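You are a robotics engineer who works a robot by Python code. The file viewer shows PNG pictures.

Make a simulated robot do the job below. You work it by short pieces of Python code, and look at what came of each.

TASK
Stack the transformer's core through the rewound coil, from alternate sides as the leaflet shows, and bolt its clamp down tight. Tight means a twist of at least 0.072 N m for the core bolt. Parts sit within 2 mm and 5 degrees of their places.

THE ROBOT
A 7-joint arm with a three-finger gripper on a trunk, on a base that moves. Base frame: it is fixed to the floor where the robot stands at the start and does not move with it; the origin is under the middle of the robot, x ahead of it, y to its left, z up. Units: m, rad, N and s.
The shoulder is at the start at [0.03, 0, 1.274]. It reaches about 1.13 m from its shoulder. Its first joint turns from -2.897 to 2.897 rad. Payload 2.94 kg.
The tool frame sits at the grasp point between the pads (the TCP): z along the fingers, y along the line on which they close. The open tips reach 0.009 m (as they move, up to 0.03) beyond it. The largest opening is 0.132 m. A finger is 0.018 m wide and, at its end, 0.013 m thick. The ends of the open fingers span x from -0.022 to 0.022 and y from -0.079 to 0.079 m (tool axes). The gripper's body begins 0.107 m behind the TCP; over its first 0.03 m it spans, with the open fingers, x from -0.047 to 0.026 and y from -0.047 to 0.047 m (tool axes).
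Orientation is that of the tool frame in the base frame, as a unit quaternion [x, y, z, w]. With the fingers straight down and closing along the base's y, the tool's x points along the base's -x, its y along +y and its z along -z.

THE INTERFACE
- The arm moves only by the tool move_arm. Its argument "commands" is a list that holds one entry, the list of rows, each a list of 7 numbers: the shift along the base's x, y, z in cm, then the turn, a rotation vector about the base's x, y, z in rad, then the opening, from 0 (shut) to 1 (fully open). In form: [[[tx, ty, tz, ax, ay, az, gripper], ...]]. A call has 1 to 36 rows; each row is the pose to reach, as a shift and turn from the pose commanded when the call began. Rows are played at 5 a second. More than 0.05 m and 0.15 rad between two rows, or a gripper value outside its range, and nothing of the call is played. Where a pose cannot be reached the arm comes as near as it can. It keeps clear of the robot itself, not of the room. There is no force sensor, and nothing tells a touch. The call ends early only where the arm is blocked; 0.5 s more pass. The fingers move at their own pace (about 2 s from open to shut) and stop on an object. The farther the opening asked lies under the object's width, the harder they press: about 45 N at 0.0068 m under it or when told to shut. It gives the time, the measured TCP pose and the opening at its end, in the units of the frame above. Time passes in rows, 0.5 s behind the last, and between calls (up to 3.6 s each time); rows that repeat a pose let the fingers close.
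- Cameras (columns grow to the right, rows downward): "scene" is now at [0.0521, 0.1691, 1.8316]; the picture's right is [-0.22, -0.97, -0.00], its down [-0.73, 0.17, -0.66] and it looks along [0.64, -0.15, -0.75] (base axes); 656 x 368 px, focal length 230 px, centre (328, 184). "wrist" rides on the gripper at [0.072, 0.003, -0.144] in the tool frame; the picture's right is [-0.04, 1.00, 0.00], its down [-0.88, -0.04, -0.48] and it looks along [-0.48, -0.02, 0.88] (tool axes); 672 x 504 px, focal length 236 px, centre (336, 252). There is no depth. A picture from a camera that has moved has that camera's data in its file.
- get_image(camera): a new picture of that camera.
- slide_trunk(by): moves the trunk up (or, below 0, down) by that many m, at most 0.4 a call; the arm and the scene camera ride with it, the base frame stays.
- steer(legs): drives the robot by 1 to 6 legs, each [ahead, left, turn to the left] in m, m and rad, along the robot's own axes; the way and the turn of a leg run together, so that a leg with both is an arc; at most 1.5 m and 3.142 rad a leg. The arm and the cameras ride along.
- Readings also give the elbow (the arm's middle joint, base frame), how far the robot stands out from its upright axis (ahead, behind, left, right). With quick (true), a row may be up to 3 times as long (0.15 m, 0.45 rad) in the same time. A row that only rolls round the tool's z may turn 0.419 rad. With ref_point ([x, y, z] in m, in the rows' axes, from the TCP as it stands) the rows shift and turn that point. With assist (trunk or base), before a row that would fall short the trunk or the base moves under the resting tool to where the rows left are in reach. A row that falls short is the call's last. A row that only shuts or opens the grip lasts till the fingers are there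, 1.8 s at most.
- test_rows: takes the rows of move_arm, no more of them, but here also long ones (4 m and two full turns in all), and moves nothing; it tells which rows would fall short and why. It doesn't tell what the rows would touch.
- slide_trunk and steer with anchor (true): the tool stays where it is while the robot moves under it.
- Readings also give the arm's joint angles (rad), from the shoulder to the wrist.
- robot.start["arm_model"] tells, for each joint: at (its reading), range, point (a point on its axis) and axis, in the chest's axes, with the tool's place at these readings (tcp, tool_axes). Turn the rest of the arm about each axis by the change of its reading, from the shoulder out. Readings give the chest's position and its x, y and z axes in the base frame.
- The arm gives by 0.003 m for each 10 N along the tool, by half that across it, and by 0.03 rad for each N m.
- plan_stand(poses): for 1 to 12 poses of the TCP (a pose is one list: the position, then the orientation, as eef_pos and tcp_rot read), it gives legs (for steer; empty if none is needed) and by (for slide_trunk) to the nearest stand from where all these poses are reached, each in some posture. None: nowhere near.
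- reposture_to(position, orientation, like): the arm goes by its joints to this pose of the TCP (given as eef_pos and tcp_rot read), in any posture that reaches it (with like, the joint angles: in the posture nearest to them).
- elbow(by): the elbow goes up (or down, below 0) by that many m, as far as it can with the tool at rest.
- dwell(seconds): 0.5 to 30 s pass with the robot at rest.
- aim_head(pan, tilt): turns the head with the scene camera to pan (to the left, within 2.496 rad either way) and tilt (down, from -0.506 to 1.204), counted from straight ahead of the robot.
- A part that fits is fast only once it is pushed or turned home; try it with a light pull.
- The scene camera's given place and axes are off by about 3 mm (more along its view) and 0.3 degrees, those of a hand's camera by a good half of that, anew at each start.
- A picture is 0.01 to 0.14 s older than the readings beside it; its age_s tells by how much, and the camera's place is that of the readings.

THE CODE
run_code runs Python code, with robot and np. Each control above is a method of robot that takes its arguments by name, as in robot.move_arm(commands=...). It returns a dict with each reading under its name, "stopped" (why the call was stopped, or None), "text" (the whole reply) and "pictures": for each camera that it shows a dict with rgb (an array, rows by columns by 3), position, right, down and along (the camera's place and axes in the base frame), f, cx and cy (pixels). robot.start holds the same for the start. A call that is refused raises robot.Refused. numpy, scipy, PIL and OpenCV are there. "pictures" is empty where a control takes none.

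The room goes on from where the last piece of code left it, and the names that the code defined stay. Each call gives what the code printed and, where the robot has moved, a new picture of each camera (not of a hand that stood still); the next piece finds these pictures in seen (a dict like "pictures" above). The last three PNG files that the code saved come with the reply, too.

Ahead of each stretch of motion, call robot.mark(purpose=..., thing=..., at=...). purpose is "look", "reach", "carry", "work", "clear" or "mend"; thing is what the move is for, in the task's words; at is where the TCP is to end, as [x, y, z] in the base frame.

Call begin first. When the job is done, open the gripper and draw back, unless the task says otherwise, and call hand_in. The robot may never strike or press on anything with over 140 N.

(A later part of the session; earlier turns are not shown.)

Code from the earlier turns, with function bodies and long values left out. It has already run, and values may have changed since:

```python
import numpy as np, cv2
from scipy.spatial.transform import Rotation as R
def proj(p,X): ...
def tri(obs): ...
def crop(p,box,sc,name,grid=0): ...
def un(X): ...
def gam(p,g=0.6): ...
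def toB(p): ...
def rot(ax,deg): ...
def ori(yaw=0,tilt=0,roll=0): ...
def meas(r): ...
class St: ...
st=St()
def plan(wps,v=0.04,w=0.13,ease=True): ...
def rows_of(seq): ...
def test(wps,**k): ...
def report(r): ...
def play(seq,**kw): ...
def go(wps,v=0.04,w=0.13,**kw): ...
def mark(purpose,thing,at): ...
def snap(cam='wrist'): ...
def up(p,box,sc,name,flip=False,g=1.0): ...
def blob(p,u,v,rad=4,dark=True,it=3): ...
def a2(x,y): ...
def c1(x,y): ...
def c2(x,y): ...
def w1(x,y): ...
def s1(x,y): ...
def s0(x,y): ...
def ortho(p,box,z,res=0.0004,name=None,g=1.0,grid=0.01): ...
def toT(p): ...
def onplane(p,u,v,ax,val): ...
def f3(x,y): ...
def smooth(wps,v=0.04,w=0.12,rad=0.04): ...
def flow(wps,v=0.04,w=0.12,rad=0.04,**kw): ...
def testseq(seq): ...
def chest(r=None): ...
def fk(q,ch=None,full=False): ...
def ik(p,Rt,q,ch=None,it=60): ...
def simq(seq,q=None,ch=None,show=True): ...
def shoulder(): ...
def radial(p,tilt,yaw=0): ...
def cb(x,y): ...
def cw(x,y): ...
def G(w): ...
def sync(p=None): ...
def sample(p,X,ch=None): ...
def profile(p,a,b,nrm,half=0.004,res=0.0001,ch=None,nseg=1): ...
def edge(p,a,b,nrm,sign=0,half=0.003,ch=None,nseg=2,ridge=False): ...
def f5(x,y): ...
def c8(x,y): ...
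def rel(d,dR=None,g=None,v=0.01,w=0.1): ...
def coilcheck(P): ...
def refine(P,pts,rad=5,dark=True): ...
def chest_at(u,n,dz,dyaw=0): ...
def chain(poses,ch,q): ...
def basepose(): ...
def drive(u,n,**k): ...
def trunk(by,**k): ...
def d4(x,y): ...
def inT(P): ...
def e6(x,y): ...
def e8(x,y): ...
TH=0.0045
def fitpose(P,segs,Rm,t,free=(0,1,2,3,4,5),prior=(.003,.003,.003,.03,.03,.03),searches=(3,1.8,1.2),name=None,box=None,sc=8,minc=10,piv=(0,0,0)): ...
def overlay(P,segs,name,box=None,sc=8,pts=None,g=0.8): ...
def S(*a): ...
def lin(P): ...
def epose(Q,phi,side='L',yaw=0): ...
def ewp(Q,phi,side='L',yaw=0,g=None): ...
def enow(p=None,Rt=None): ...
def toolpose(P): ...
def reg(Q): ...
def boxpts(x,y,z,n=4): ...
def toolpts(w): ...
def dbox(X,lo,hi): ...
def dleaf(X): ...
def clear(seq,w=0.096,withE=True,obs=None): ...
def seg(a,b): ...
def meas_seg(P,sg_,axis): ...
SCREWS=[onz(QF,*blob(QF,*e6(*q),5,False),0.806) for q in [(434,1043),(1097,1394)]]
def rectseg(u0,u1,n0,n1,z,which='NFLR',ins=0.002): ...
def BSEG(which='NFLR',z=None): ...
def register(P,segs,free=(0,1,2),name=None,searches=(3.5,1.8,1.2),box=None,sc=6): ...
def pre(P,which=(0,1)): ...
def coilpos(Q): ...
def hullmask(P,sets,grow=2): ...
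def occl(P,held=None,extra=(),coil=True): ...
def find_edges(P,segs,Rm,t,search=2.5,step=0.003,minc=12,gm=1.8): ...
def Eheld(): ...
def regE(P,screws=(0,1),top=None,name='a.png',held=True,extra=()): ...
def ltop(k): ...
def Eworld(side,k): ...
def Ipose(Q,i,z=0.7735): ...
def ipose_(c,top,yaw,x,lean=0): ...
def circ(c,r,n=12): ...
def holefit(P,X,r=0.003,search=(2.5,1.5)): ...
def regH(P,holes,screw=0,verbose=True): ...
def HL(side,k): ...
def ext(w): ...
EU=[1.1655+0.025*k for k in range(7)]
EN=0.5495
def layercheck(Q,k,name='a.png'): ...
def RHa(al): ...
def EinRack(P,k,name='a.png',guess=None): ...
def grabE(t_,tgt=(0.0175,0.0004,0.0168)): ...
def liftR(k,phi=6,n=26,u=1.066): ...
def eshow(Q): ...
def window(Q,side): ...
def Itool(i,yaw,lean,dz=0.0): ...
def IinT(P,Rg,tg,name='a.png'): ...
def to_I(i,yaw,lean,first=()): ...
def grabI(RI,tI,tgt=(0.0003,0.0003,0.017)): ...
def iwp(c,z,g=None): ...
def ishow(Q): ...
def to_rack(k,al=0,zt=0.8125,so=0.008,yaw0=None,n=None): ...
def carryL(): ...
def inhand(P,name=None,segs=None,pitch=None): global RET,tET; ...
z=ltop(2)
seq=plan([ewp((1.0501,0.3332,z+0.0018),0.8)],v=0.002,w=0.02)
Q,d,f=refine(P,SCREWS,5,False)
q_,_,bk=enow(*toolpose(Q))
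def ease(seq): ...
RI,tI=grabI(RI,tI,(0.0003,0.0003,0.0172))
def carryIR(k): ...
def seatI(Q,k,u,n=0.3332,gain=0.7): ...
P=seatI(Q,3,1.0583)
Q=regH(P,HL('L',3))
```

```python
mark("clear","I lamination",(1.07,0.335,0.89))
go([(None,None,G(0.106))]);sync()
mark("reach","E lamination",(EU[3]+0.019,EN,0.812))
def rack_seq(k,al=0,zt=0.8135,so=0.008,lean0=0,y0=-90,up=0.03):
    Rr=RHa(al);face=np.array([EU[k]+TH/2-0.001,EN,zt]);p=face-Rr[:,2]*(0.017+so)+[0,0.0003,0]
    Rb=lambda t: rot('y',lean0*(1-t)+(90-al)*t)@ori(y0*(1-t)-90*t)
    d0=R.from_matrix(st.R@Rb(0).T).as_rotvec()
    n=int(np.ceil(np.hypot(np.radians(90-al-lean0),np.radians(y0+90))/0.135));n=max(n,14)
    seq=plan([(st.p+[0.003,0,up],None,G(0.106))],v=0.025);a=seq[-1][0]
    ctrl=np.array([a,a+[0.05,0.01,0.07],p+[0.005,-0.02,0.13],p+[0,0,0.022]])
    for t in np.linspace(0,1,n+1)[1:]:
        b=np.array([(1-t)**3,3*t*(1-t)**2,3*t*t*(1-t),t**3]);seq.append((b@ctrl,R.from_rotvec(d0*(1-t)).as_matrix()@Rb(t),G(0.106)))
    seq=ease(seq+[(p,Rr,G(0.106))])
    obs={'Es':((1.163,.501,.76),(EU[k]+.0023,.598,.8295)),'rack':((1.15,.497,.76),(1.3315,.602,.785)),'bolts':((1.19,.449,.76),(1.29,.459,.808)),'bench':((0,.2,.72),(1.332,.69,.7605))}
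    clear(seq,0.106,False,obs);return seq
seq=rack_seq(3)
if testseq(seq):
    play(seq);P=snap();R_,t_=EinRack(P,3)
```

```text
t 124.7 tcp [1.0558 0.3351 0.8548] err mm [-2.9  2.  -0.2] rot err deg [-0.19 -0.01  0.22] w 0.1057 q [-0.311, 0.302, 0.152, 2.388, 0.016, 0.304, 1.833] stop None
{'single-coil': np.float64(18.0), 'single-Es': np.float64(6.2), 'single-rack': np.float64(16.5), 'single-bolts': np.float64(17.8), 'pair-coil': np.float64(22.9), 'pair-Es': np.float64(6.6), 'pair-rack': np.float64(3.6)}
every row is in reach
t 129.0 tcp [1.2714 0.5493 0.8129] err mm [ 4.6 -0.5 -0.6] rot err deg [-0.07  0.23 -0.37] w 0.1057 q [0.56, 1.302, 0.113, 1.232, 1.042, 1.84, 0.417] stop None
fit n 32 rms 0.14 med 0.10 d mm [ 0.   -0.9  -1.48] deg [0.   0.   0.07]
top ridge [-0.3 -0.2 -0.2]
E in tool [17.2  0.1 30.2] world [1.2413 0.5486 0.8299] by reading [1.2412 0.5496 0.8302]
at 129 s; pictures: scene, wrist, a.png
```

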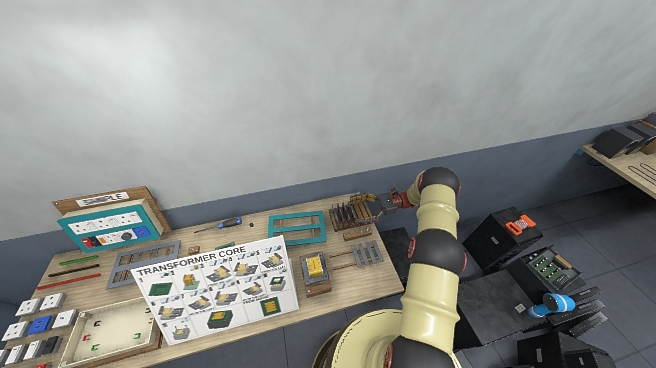

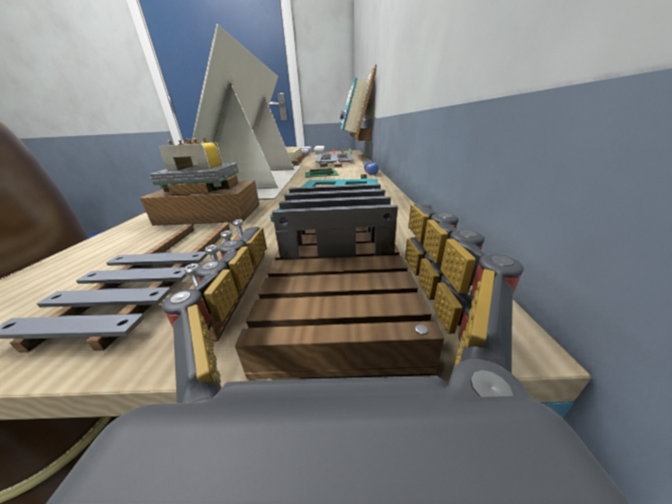

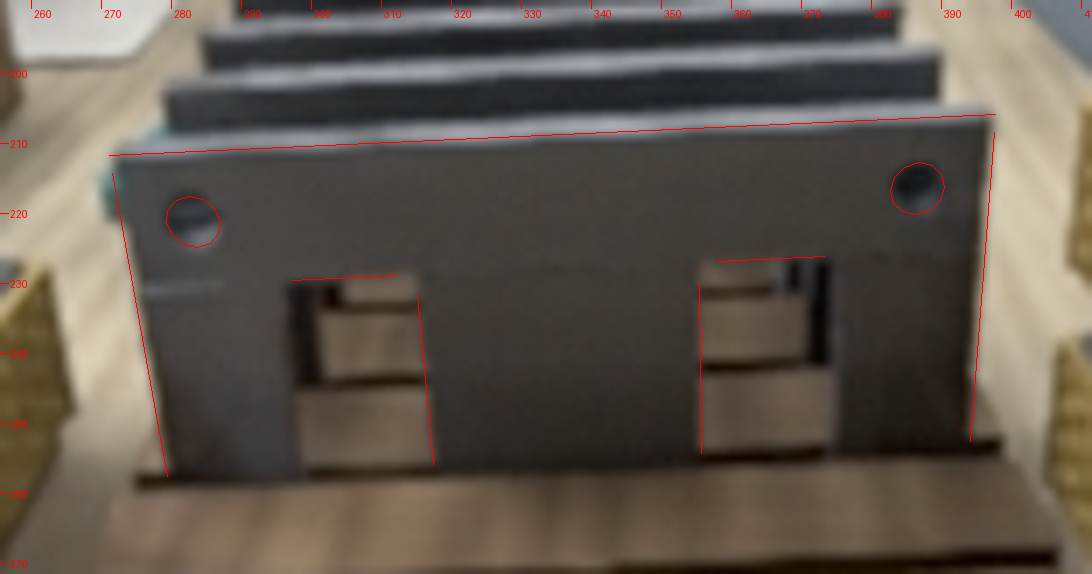

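```python
P=grabE(t_,(0.0175,0.0004,0.0178))
RET,tET=EinRack(P,3,guess=(0.0178,0.0004,0.0165),name='b.png')
if st.r['width']>0.094 and tET[2]<0.0195:
    seq=ease(liftR(4,8,u=1.062));clear(seq[4:],obs={'Es':((1.163,.501,.76),(1.218,.598,.8295)),'coilE':((1.003,0.302,0.81),(1.051,0.365,0.879))})
    if testseq(seq):
        mark("carry","E lamination",(1.048,0.333,0.86))
        play(seq);P=snap();inhand(P,pitch=-0.3);crop(P,(226,170,456,380),6,'a.png',10)
        Q,d,f=refine(P,SCREWS,5,False);print(d,f);eshow(Q);window(Q,'R')
```

```text
t 130.7 tcp [1.2567 0.5501 0.8128] err mm [ 2.4  0.6 -0.4] rot err deg [-0.07  0.23 -0.37] w 0.1021 q [0.543, 1.286, 0.126, 1.257, 1.054, 1.822, 0.405] stop None
t 132.0 tcp [1.2565 0.5505 0.8131] err mm [ 2.2  1.  -0.1] rot err deg [-0.17  0.29 -0.27] w 0.0959 q [0.543, 1.286, 0.126, 1.255, 1.054, 1.824, 0.407] stop None
fit n 29 rms 0.34 med 0.16 d mm [0.   0.32 1.57] deg [ 0.    0.   -0.54]
top ridge [0.6 0.3 0.1]
E in tool [17.5  0.7 14.9] world [1.2426 0.5499 0.8287] by reading [1.2417 0.5514 0.8307]
{'E-Es': np.float64(24.7), 'E-coilE': np.float64(9.9)}
every row is in reach
t 139.3 tcp [1.1031 0.3322 0.8716] err mm [-2.1 -2.  -0.8] rot err deg [-0.04  0.28  0.05] w 0.0959 q [-0.291, 0.07, 0.442, 2.238, -0.314, 0.45, -1.031] stop None
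fit n 78 rms 0.38 med 0.15 d mm [ 0.22  0.   -0.48] deg [0. 0. 0.]
in hand [17.3  0.4 15.4] [-46.7   0.5  15.1]
[ 0.4708 -0.9811 -2.2743] [-0.0377  0.0869  0.0346 -0.0797]
tip [1.0598 0.3295 0.8452] back [1.1225 0.3301 0.8584] phi 7.84 yaw 0.42 roll -0.31
window n [0.3163 0.3489] mid 0.3326 top [0.8562 0.8564]
at 139 s; pictures: scene, wrist, b.png, a.png
```

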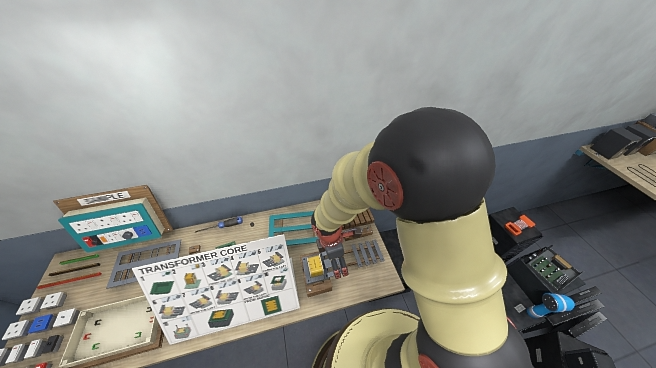

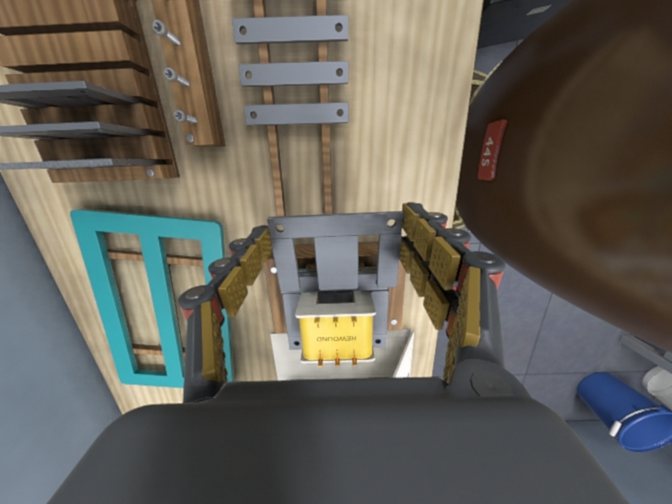

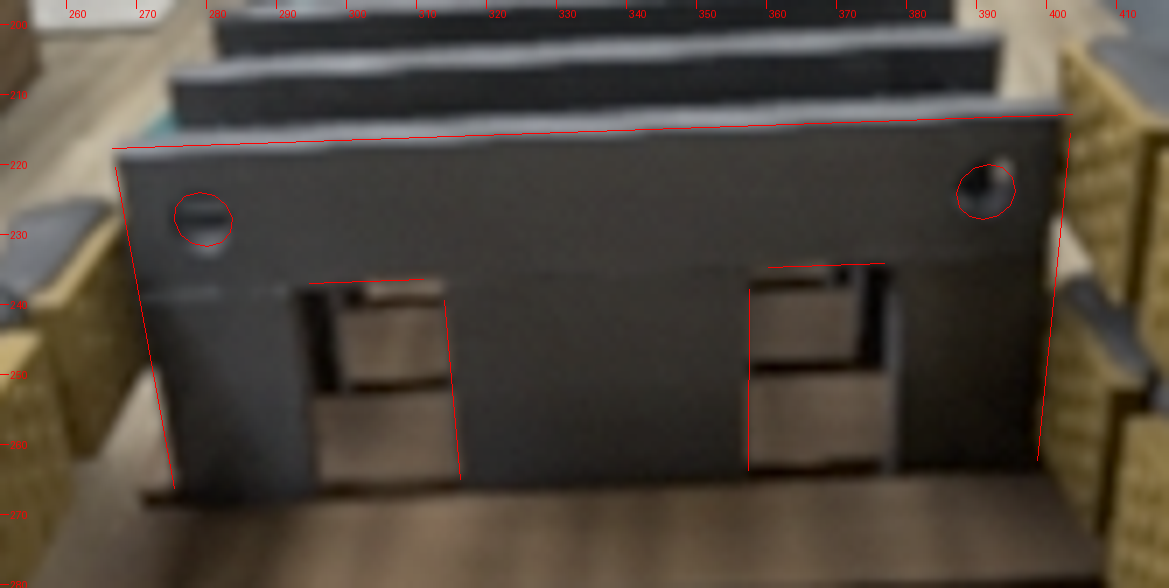

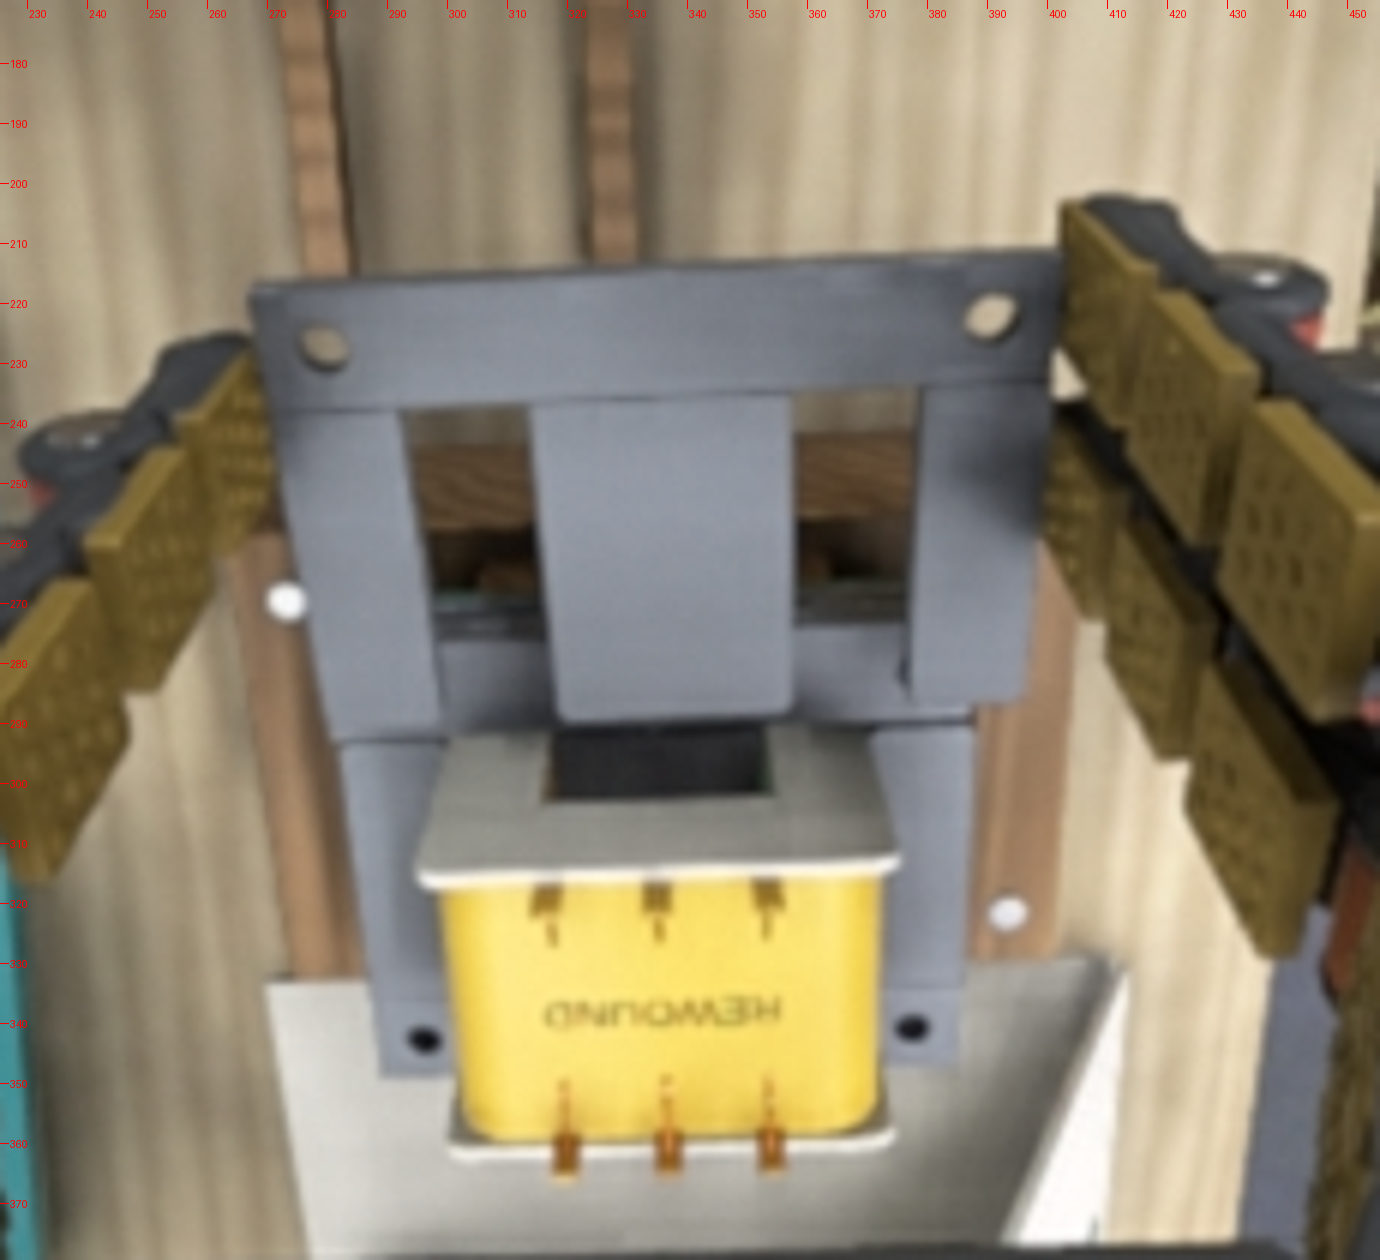

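```python
reg(Q);z=ltop(3)
play(plan([ewp((1.0535,0.3326,z+0.0045),6.5,'R')],v=0.003))
P=snap();Q,d,f=refine(P,SCREWS,5,False);print(d,f);eshow(Q);window(Q,'R');crop(P,(266,250,406,330),9,'a.png',10)
```

```text
t 140.3 tcp [1.0996 0.3343 0.8677] err mm [2.  1.3 1.4] rot err deg [-0.11 -0.27  0.14] w 0.0959 q [-0.29, 0.08, 0.445, 2.232, -0.284, 0.428, -1.049] stop None
[-1.0495 -1.5675 -2.2997] [-0.1468  0.3445  0.134  -0.3145]
tip [1.0535 0.3322 0.84  ] back [1.1166 0.3322 0.852 ] phi 6.73 yaw 0.00 roll -0.09
window n [0.3159 0.3487] mid 0.3323 top [0.856  0.8562]
at 140 s; pictures: scene, wrist, a.png
```

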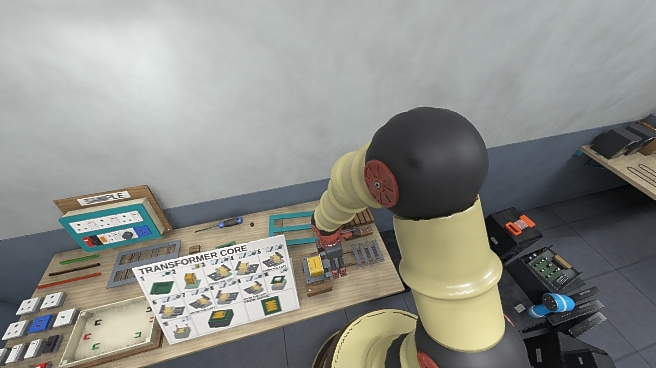

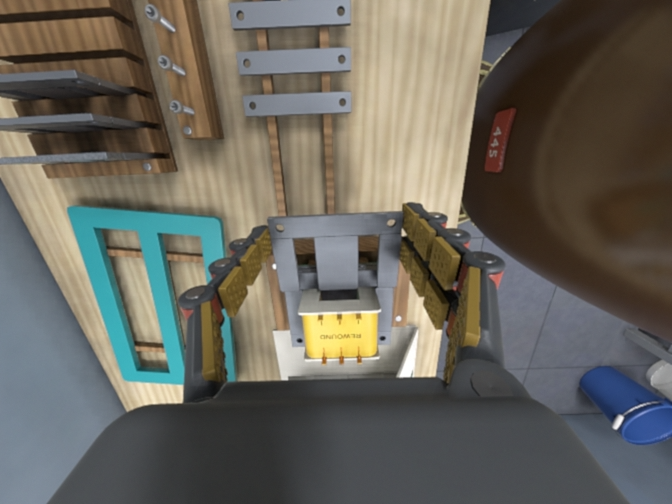

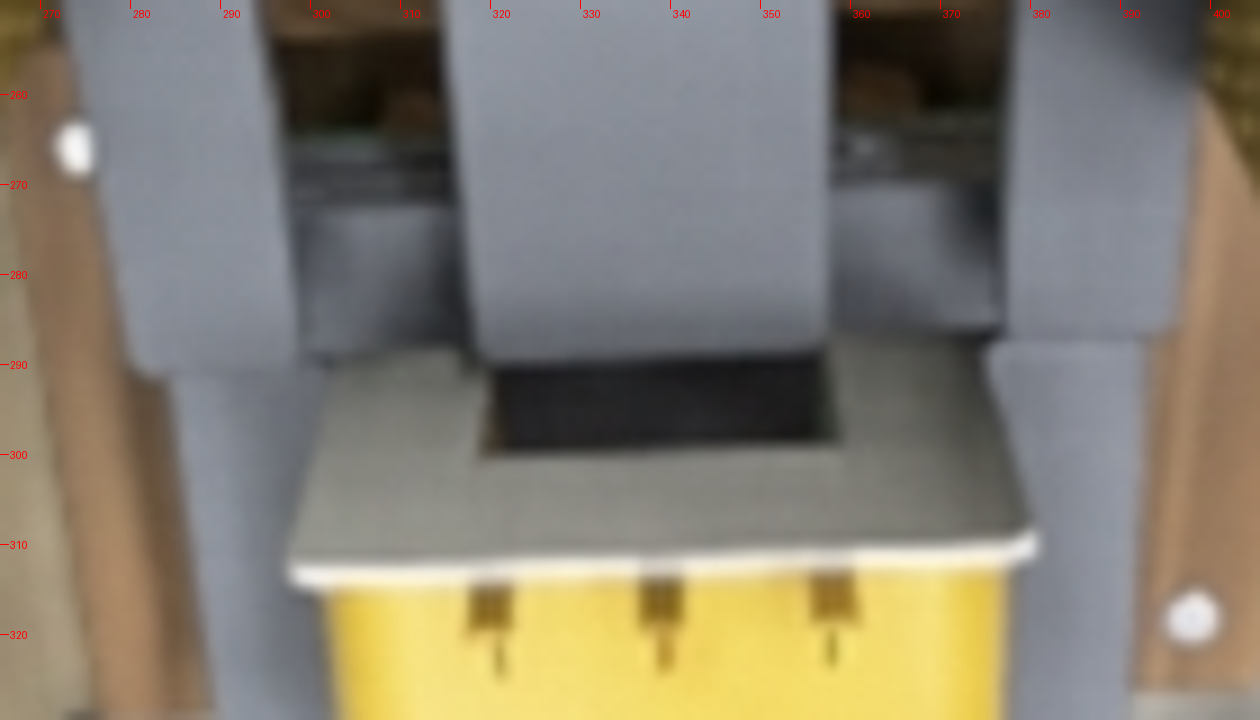

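```python
reg(Q)
seq=plan([ewp((1.046,0.3323,z+0.004),6,'R')+(0.004,),ewp((1.0035,0.3328,z+0.003),3.5,'R')+(0.007,)]);play(seq)
P=snap();crop(P,(236,180,436,340),6,'a.png',10)
Q,d,f=refine(P,SCREWS,5,False);print(d,f);eshow(Q)
```

```text
t 142.2 tcp [1.0511 0.3353 0.8634] err mm [2.2 2.1 1. ] rot err deg [0.18 0.27 0.19] w 0.0959 q [-0.374, 0.105, 0.438, 2.211, -0.145, 0.408, -1.096] stop None
[-0.3361 -2.043  -2.3013] [ 0.0968 -0.2153 -0.0863  0.192 ]
tip [1.0044 0.3334 0.8404] back [1.068  0.3334 0.8486] phi 3.29 yaw 0.02 roll 0.05
at 142 s; pictures: scene, wrist, a.png
```

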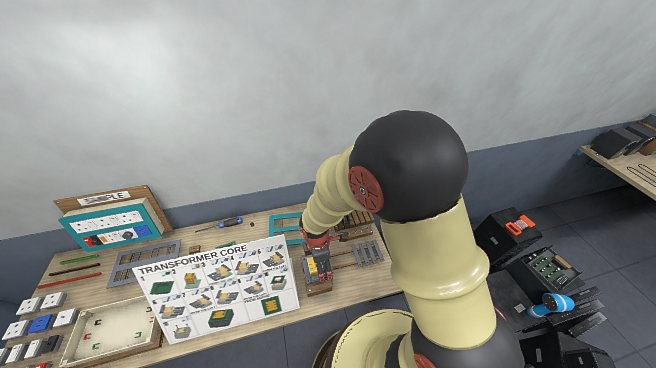

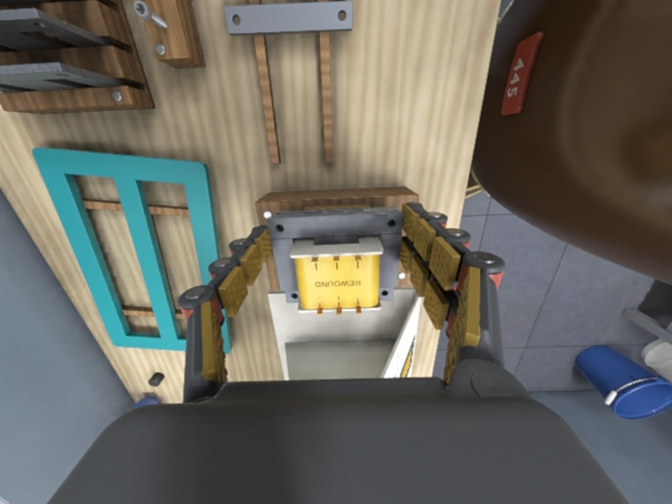

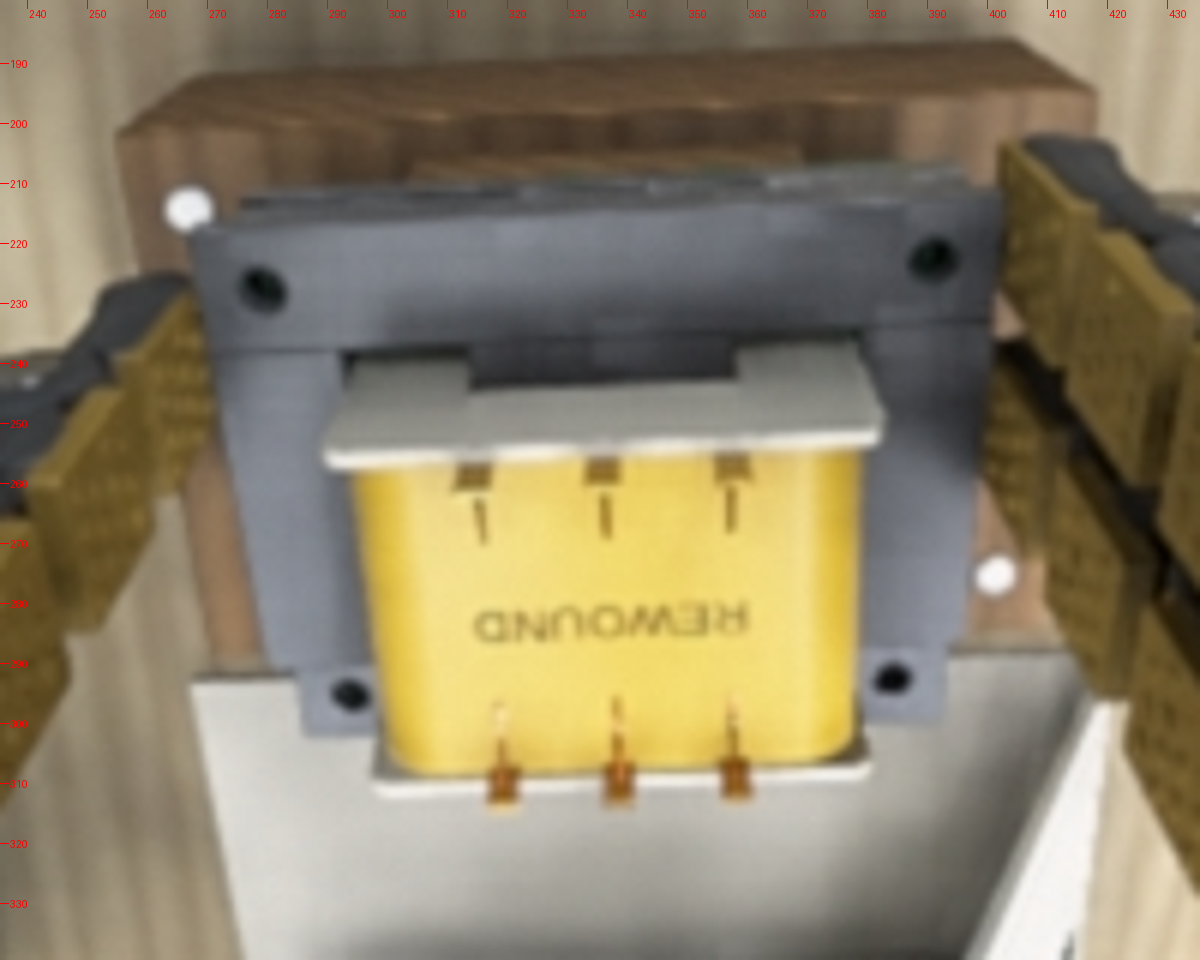

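```python
reg(Q)
play(plan([ewp((1.0023,0.3332,z+0.002),0.6,'R')],v=0.002,w=0.02))
P=snap();Q,d,f=refine(P,SCREWS,5,False);print(d,f);eshow(Q)
q_,_,bk=enow(*toolpose(Q))
if abs(bk[0]-1.066)<0.001 and abs(q_[1]-0.3332)<0.0009:
    mark("clear","E lamination",(1.06,0.333,0.89))
    go([(None,None,G(0.106))]);sync()
    RI,tI=to_I(3,90,4,[(st.p+[0.005,0,0.03],ori(90),G(0.106)),((1.12,0.34,0.89),rot('y',3)@ori(90),G(0.106))])
```

```text
t 143.3 tcp [1.0495 0.3344 0.86  ] err mm [0.8 0.8 0.9] rot err deg [-0.19 -0.11  0.1 ] w 0.0959 q [-0.346, 0.112, 0.44, 2.217, -0.038, 0.38, -1.223] stop None
[ 0.6186 -1.5786 -1.0362] [ 0.0152 -0.0345 -0.0133  0.0302]
tip [1.0026 0.3336 0.8382] back [1.0666 0.3338 0.8434] phi 0.64 yaw 0.14 roll -0.32
t 144.2 tcp [1.0489 0.3355 0.8607] err mm [0.2 1.9 1.6] rot err deg [ 0.24 -0.34  0.22] w 0.1056 q [-0.351, 0.106, 0.442, 2.222, -0.056, 0.372, -1.201] stop None
{'single-coil': np.float64(23.8), 'pair-coil': np.float64(18.7)}
every row is in reach
t 147.1 tcp [1.2037 0.3635 0.7961] err mm [ 0.2 -0.  -1.6] rot err deg [-0.12  0.03 -0.11] w 0.1056 q [0.134, 0.229, 0.565, 2.1, 0.269, 0.267, -1.984] stop None
fit n 108 rms 0.36 med 0.29 d mm [-0.72  0.45 -4.21] deg [0.   0.   0.04]
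I in tool [-0.  -1.6 22.9]
at 147 s; pictures: scene, wrist, a.png
```

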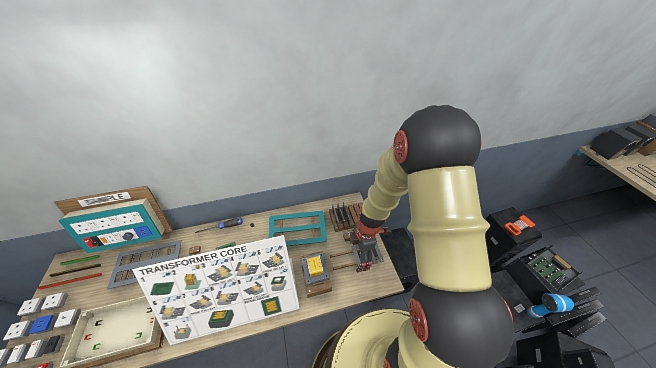

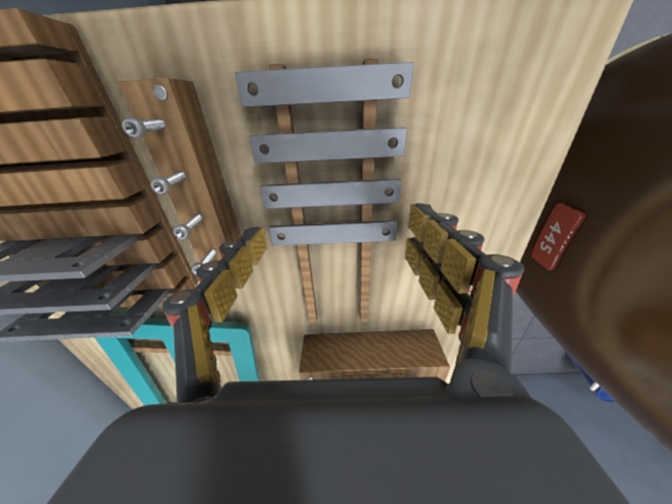

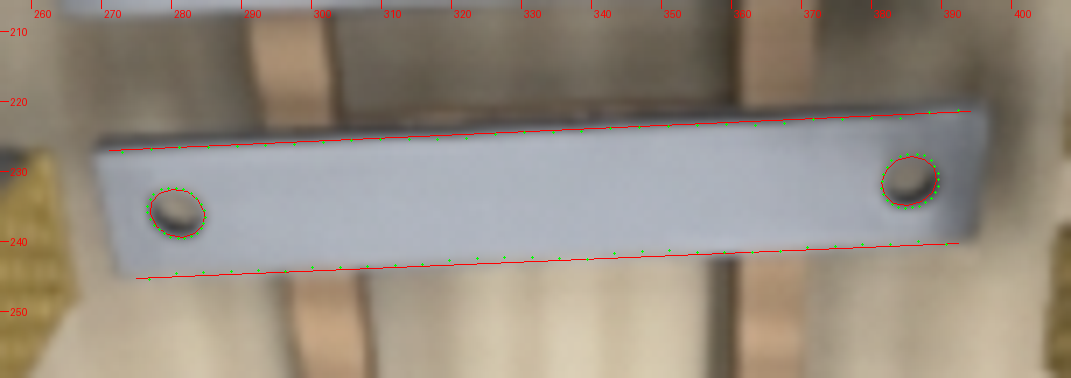

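```python
RI,tI=grabI(RI,tI,(0.0,0.0003,0.0168))
def carryIL(k):
    sync();mark("carry","I lamination",iwp((0.994,0.3332),ltop(k))[0])
    seq=ease(smooth([(st.p+[0,0,0.04],st.R,st.g),iwp((1.11,0.338),0.898),iwp((0.998,0.3335),0.90),iwp((0.9925,0.3335),0.886)],v=0.03,rad=0.012))
    clear(seq,withE=False)
    if testseq(seq): play(seq);return snap()
if abs(tI[2]-0.017)<0.002 and st.r['width']>0.094:
    P=carryIL(4);Q,d,f=refine(P,SCREWS,6,False);print(d,f);ishow(Q)
    for X in HL('R',4)+HL('L',3):
        h=holefit(Q,X);print(((h[0]-X)[:2]*1000).round(1),'r %.2f'%(h[1]*1000),h[2:])
    crop(P,(226,100,456,280),6,'a.png',10)
```

```text
t 149.7 tcp [1.2018 0.3645 0.791 ] err mm [-1.2 -1.  -0.6] rot err deg [-0.17  0.61 -0.11] w 0.0963 q [0.136, 0.239, 0.579, 2.082, 0.3, 0.265, -2.016] stop None
fit n 108 rms 0.34 med 0.24 d mm [-0.54  0.18 -3.34] deg [ 0.    0.   -0.26]
I in tool [-0.2  0.5 17.2]
{'single-coil': np.float64(17.2), 'pair-coil': np.float64(16.0), 'palm-leaf': np.float64(8.2)}
every row is in reach
t 153.2 tcp [0.9948 0.3334 0.9021] err mm [ 0.9 -0.7 -1. ] rot err deg [ 0.18 -0.09  0.04] w 0.0963 q [-0.426, 0.04, 0.421, 2.19, 0.14, 0.466, -1.302] stop None
[ 1.7955 -1.3693 -2.0989] [ 0.1087 -0.2159 -0.0937  0.1862]
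I centre [0.9939 0.3339 0.885 ] rot [ 0.18 -0.11 -0.15]
[1.5 0.8] r 2.89 (24, np.float64(0.043240345738265434))
[1.2 0.5] r 2.77 (24, np.float64(0.04583963783350345))
[-0.8  0.2] r 2.54 (24, np.float64(0.08212128081304654))
[-0.3  0.1] r 2.64 (24, np.float64(0.030119764472690123))
at 153 s; pictures: scene, wrist, b.png, a.png
```

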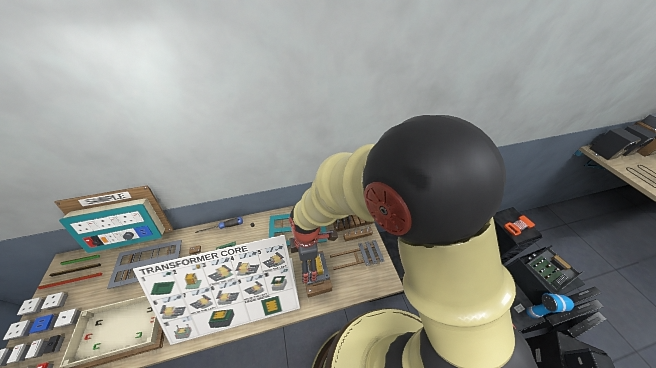

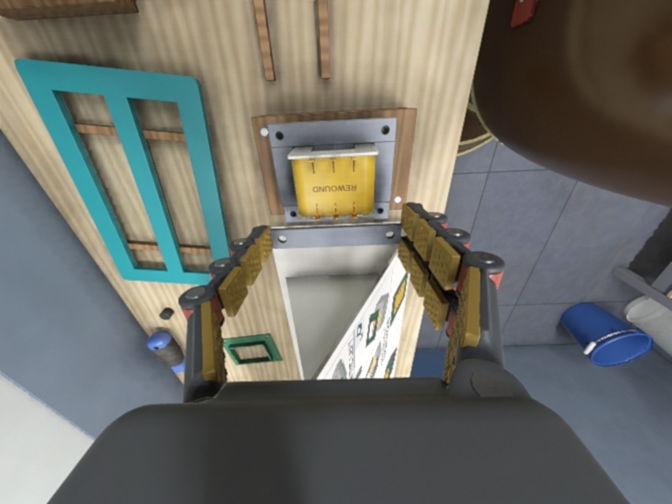

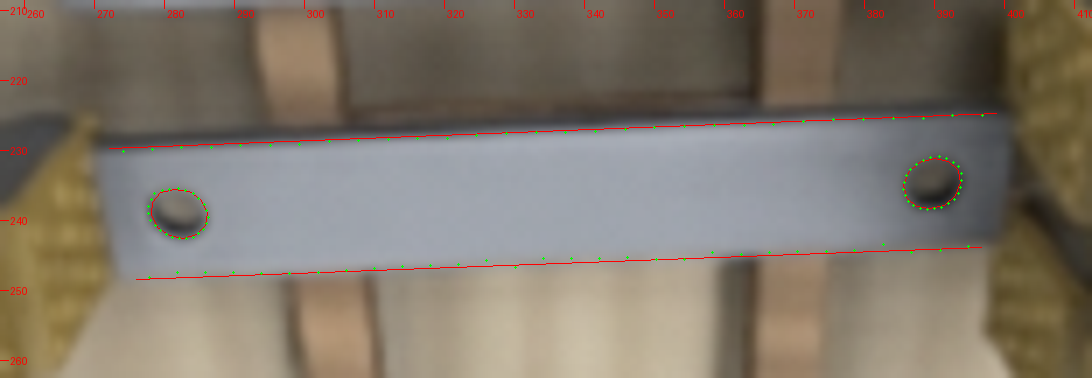

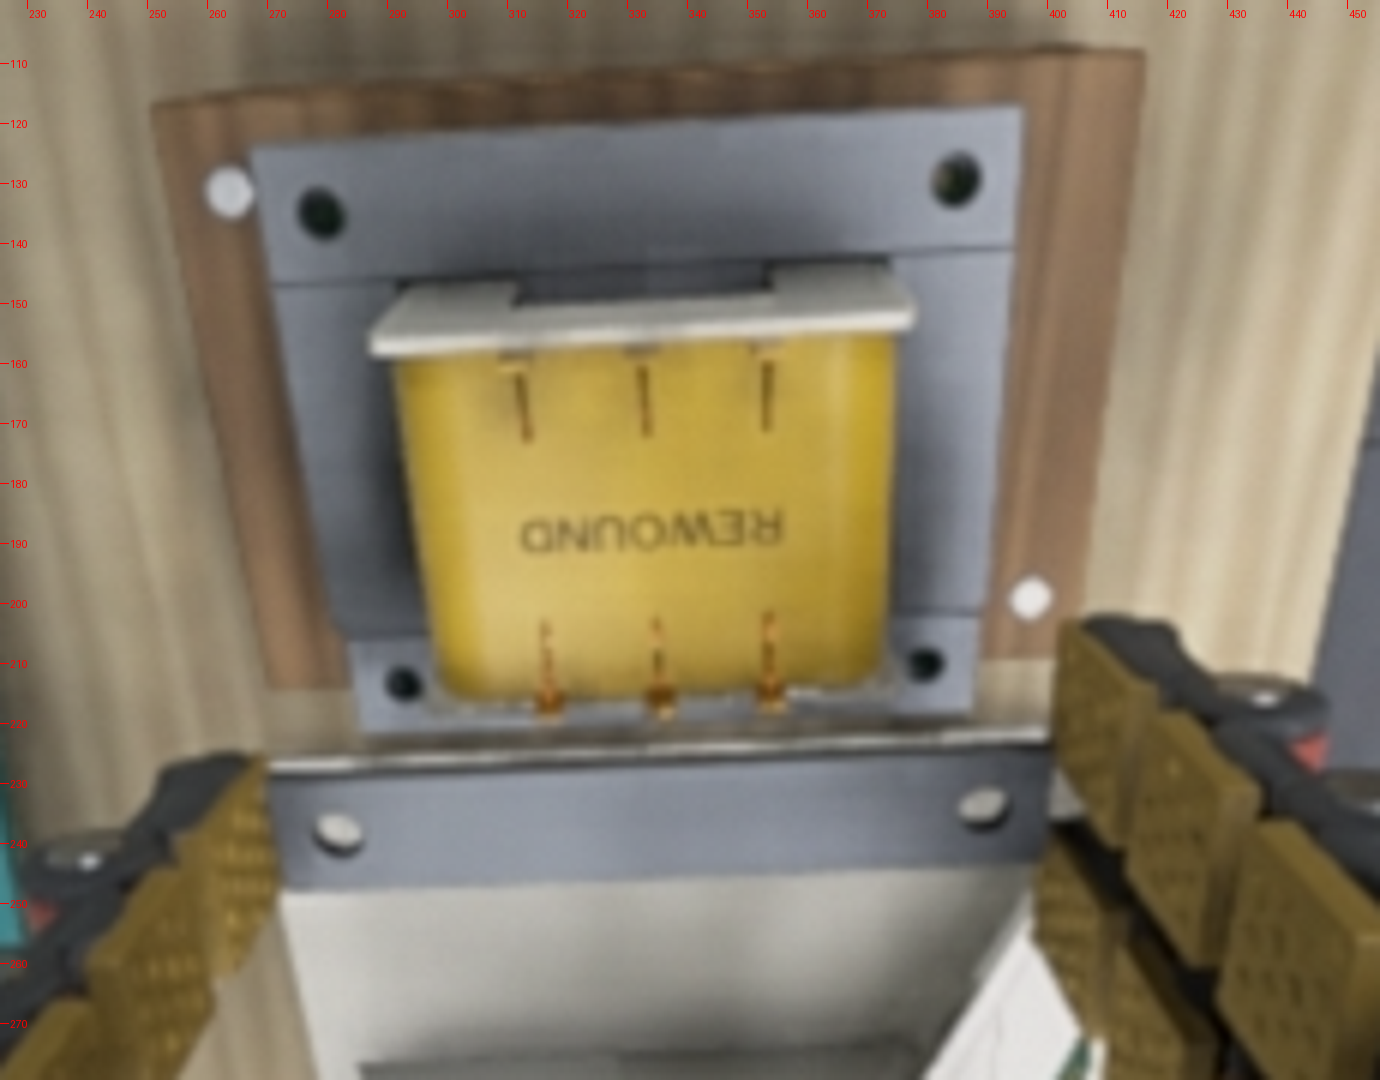

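```python
reg(Q)
seq=plan([iwp((0.9925,0.3332),0.870),iwp((0.9933,0.3328),ltop(4)+0.008)],v=0.009);clear(seq,withE=False);play(seq)
P=snap();Q=regH(P,HL('R',4),1);c=ishow(Q)
P=seatI(Q,4,0.9938,0.3332);Q=regH(P,HL('R',4),1);c=ishow(Q);crop(P,(226,120,456,300),6,'a.png',10)
```

```text
{'single-coil': np.float64(16.4), 'pair-leaf': np.float64(24.6), 'pair-coil': np.float64(15.9), 'palm-leaf': np.float64(8.6)}
t 154.7 tcp [0.9952 0.3341 0.8678] err mm [0.5 0.7 1.4] rot err deg [ 0.18 -0.09  0.04] w 0.0963 q [-0.428, 0.091, 0.471, 2.176, 0.168, 0.38, -1.332] stop None
reg d [ 0.5 -1.7 -1.7] holes off [array([ 1.69, -0.05]), array([ 1.13, -0.06])] r [np.float64(2.94), np.float64(2.86)] [(24, np.float64(0.045399346254187005)), (24, np.float64(0.02288928888571646))]
I centre [0.9939 0.3315 0.8511] rot [ 0.25 -0.2   0.04]
I centre [0.9939 0.3315 0.8511] rot [ 0.25 -0.2   0.04]
t 155.8 tcp [0.9955 0.3349 0.8596] err mm [0.3 1.6 0.9] rot err deg [-0.26 -0.22 -0.06] w 0.0963 q [-0.424, 0.112, 0.482, 2.161, 0.183, 0.372, -1.349] stop None
reg d [ 0.7 -1.7 -1.1] holes off [array([ 1.55, -0.05]), array([ 1.14, -0.07])] r [np.float64(2.97), np.float64(2.86)] [(24, np.float64(0.030289525736173096)), (24, np.float64(0.0400447643695912))]
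I centre [0.9937 0.3325 0.8423] rot [-0.36 -0.16 -0.02]
at 156 s; pictures: scene, wrist, a.png
```

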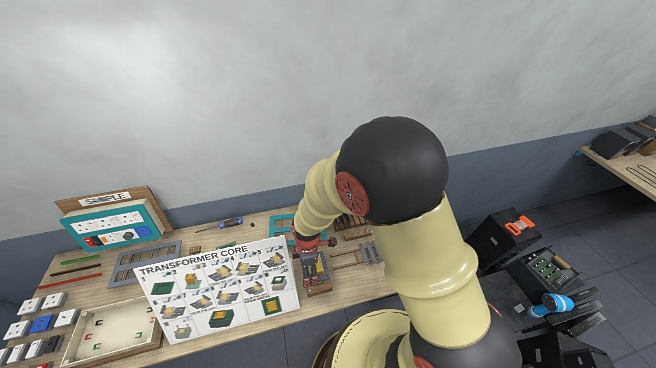

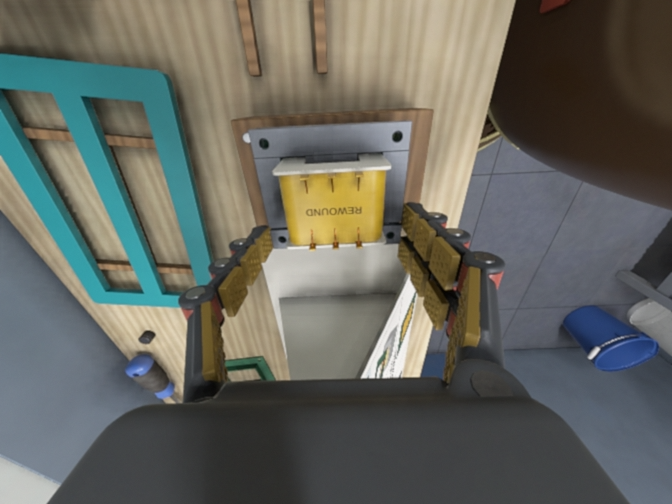

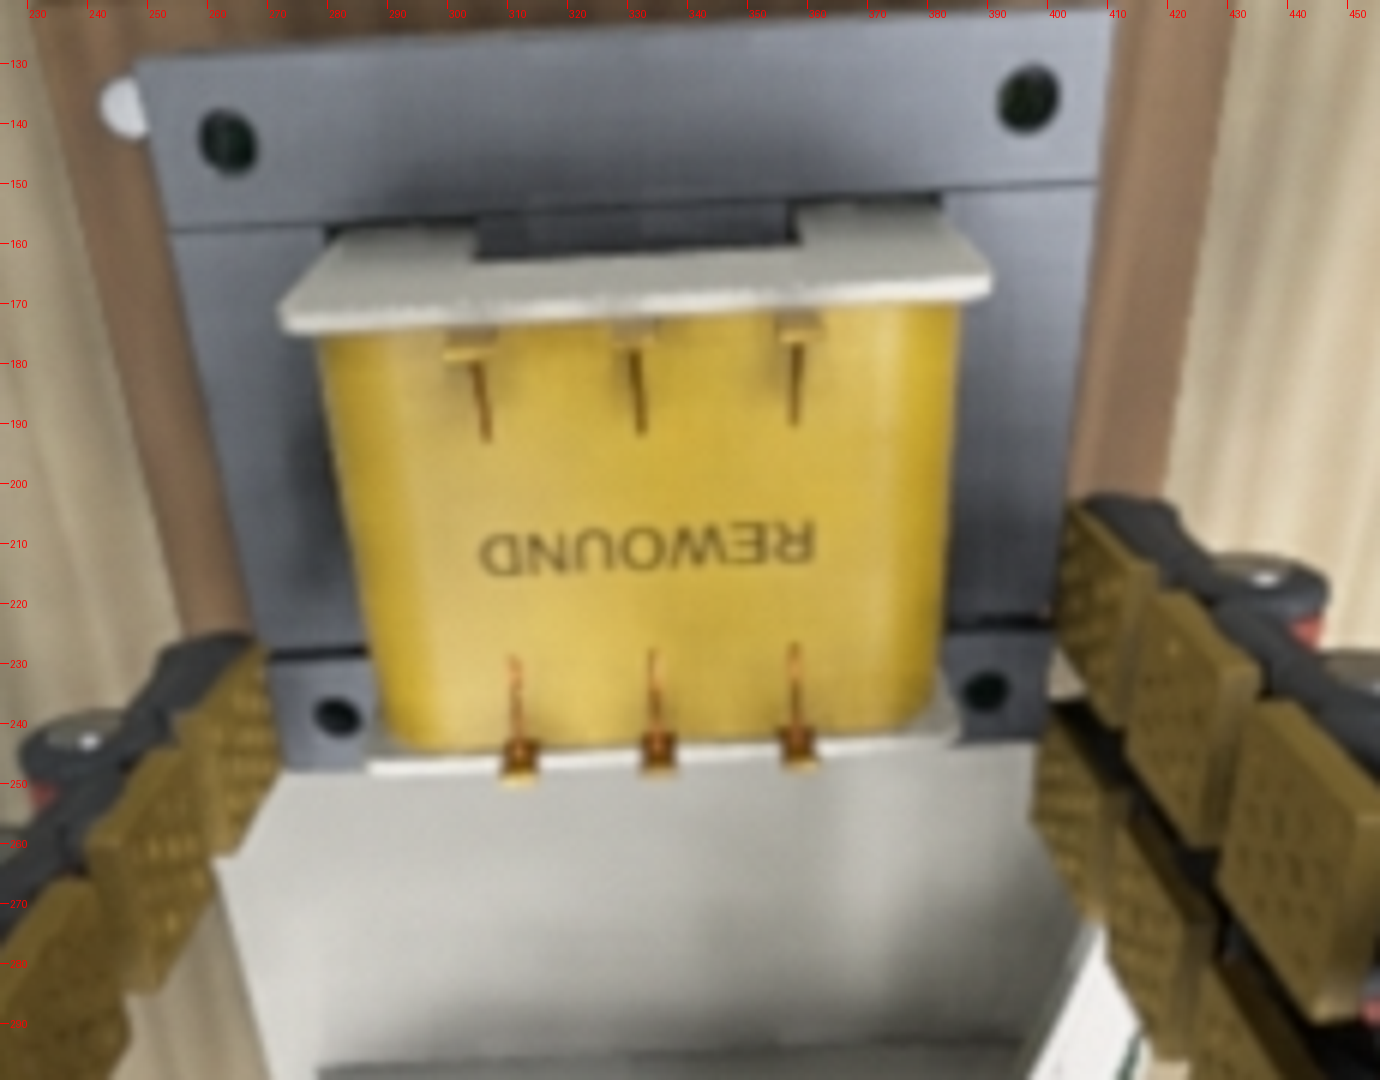

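```python
mark("clear","I lamination",(1.0,0.335,0.90))
go([(None,None,G(0.106))]);sync()
mark("reach","E lamination",(EU[2]+0.019,EN,0.812))
seq=rack_seq(2,0,lean0=4,y0=90,up=0.045,so=0.007)
if testseq(seq):
    play(seq);P=snap();R_,t_=EinRack(P,2)
```

```text
t 156.8 tcp [0.9946 0.3349 0.8589] err mm [-0.5  1.6  0.2] rot err deg [-0.38 -0.25 -0.16] w 0.1056 q [-0.426, 0.113, 0.482, 2.161, 0.182, 0.372, -1.346] stop None
{'single-coil': np.float64(22.7), 'single-Es': np.float64(5.5), 'single-rack': np.float64(16.5), 'single-bolts': np.float64(17.8), 'pair-coil': np.float64(20.1), 'pair-Es': np.float64(6.0), 'pair-rack': np.float64(3.6), 'palm-leaf': np.float64(10.1), 'palm-rack': np.float64(16.3), 'palm-bench': np.float64(16.9)}
every row is in reach
t 164.0 tcp [1.2413 0.5494 0.8122] err mm [ 0.5 -0.4 -1.3] rot err deg [ 0.35 -0.32  0.38] w 0.1056 q [0.522, 1.237, 0.234, 1.203, 1.059, 1.805, 0.393] stop None
fit n 35 rms 0.21 med 0.10 d mm [ 0.   -0.86 -2.17] deg [0.   0.   0.17]
top ridge [1.  1.  1.1]
E in tool [18.5  0.6 25.3] world [1.2156 0.5486 0.8287] by reading [1.2159 0.5497 0.8306]
at 164 s; pictures: scene, wrist, a.png
```

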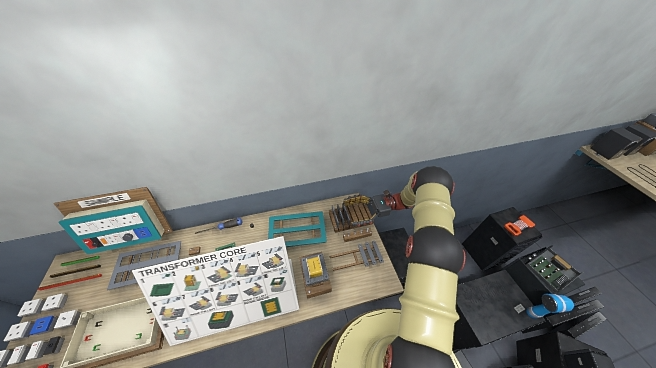

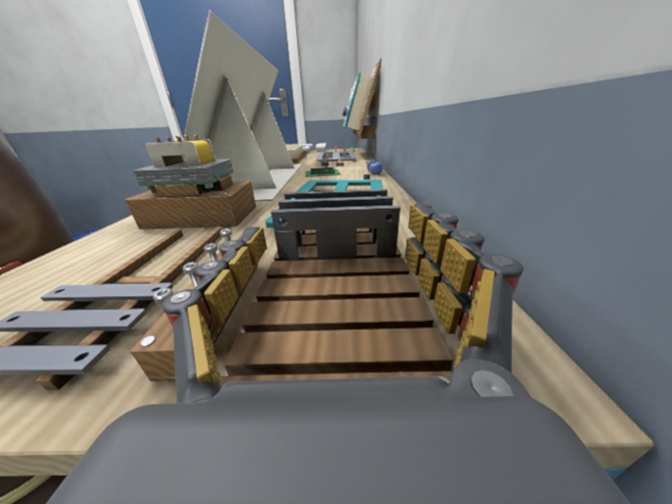

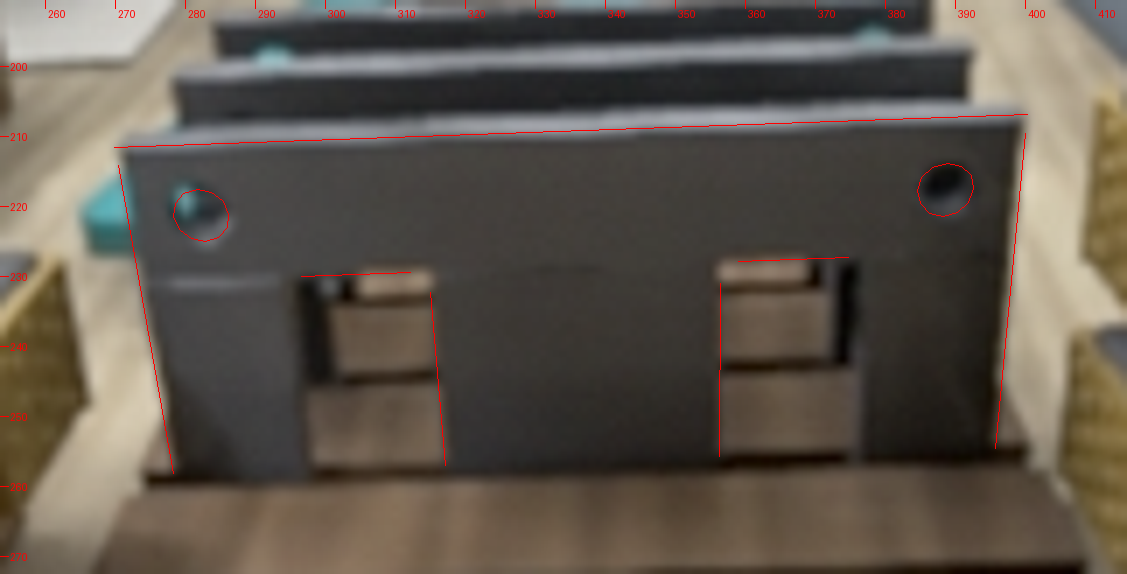

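```python
P=grabE(t_,(0.0185,0.0004,0.0180))
RET,tET=EinRack(P,2,guess=(0.0185,0.0004,0.0165),name='b.png')
def carryL():
    sync();p0=st.p.copy()
    mark("carry","E lamination",(1.004,0.333,0.865))
    seq=plan([(p0+[0,0,0.028],None,None,0.014)])
    keep=st.p,st.R;st.p=seq[-1][0]
    seq+=ease(smooth([(p0+[0,-0.015,0.085],st.R,st.g),ewp((1.13,0.40,0.90),66),ewp((1.03,0.3345,0.905),54),ewp((0.9965,0.3345,0.895),51)],v=0.033,rad=0.025))
    st.p,st.R=keep
    clear(seq[4:],obs={'Es':((1.163,.501,.76),(1.193,.598,.8295))})
    if testseq(seq): play(seq);return snap()
if st.r['width']>0.094 and tET[2]<0.0195:
    P=carryL();inhand(P,'a.png',pitch=-0.3);Q,d,f=refine(P,SCREWS,5,False);print(d,f);eshow(Q)
    layercheck(Q,4,'c.png');coilpos(Q)
```

```text
t 164.7 tcp [1.234  0.5502 0.8121] err mm [ 0.5  0.2 -1.4] rot err deg [ 0.3  -0.17  0.22] w 0.1025 q [0.511, 1.232, 0.239, 1.211, 1.068, 1.799, 0.389] stop None
t 165.9 tcp [1.2343 0.5498 0.8123] err mm [ 0.8 -0.2 -1.2] rot err deg [ 0.1  -0.06  0.38] w 0.0958 q [0.513, 1.23, 0.239, 1.213, 1.068, 1.801, 0.387] stop None
fit n 33 rms 0.39 med 0.24 d mm [ 0.    0.26 -1.26] deg [ 0.   0.  -0.4]
top ridge [1.  0.8 0.5]
E in tool [17.7  0.7 17.8] world [1.2156 0.5486 0.8292] by reading [1.2165 0.5503 0.83  ]
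{'E-leaf': np.float64(10.0)}
every row is in reach
t 170.3 tcp [0.9857 0.3341 0.9455] err mm [1.  0.  0.5] rot err deg [-0.02 -0.48 -0.2 ] w 0.0958 q [0.063, 0.129, 0.45, 2.262, 1.25, 0.946, 0.358] stop None
fit n 81 rms 0.43 med 0.29 d mm [-0.27  0.   -0.09] deg [0. 0. 0.]
in hand [18.   0.4 17.9] [-46.    0.5  17.5]
[-0.1968  0.2615 -1.9869] [-0.0846  0.1585  0.0765 -0.1434]
tip [0.9982 0.3327 0.8942] back [0.9608 0.3321 0.9463] phi 50.24 yaw 0.33 roll 0.40
L [0.3 0.3] r 2.41 24 0.05
L [ 0.5 -0.4] r 2.53 24 0.04
R [1.4 0.8] r 2.65 24 0.06
R [1.4 0.4] r 2.70 24 0.06
coil du [array([0.6, 0.5, 0.4, 0.5]), array([ 0.2,  0.1,  0.1, -0.1])] dn [array([ 1.2, -0.2, -0. ]), array([0.7, 0.8, 0.7])]
at 170 s; pictures: scene, wrist, b.png, a.png, c.png
```

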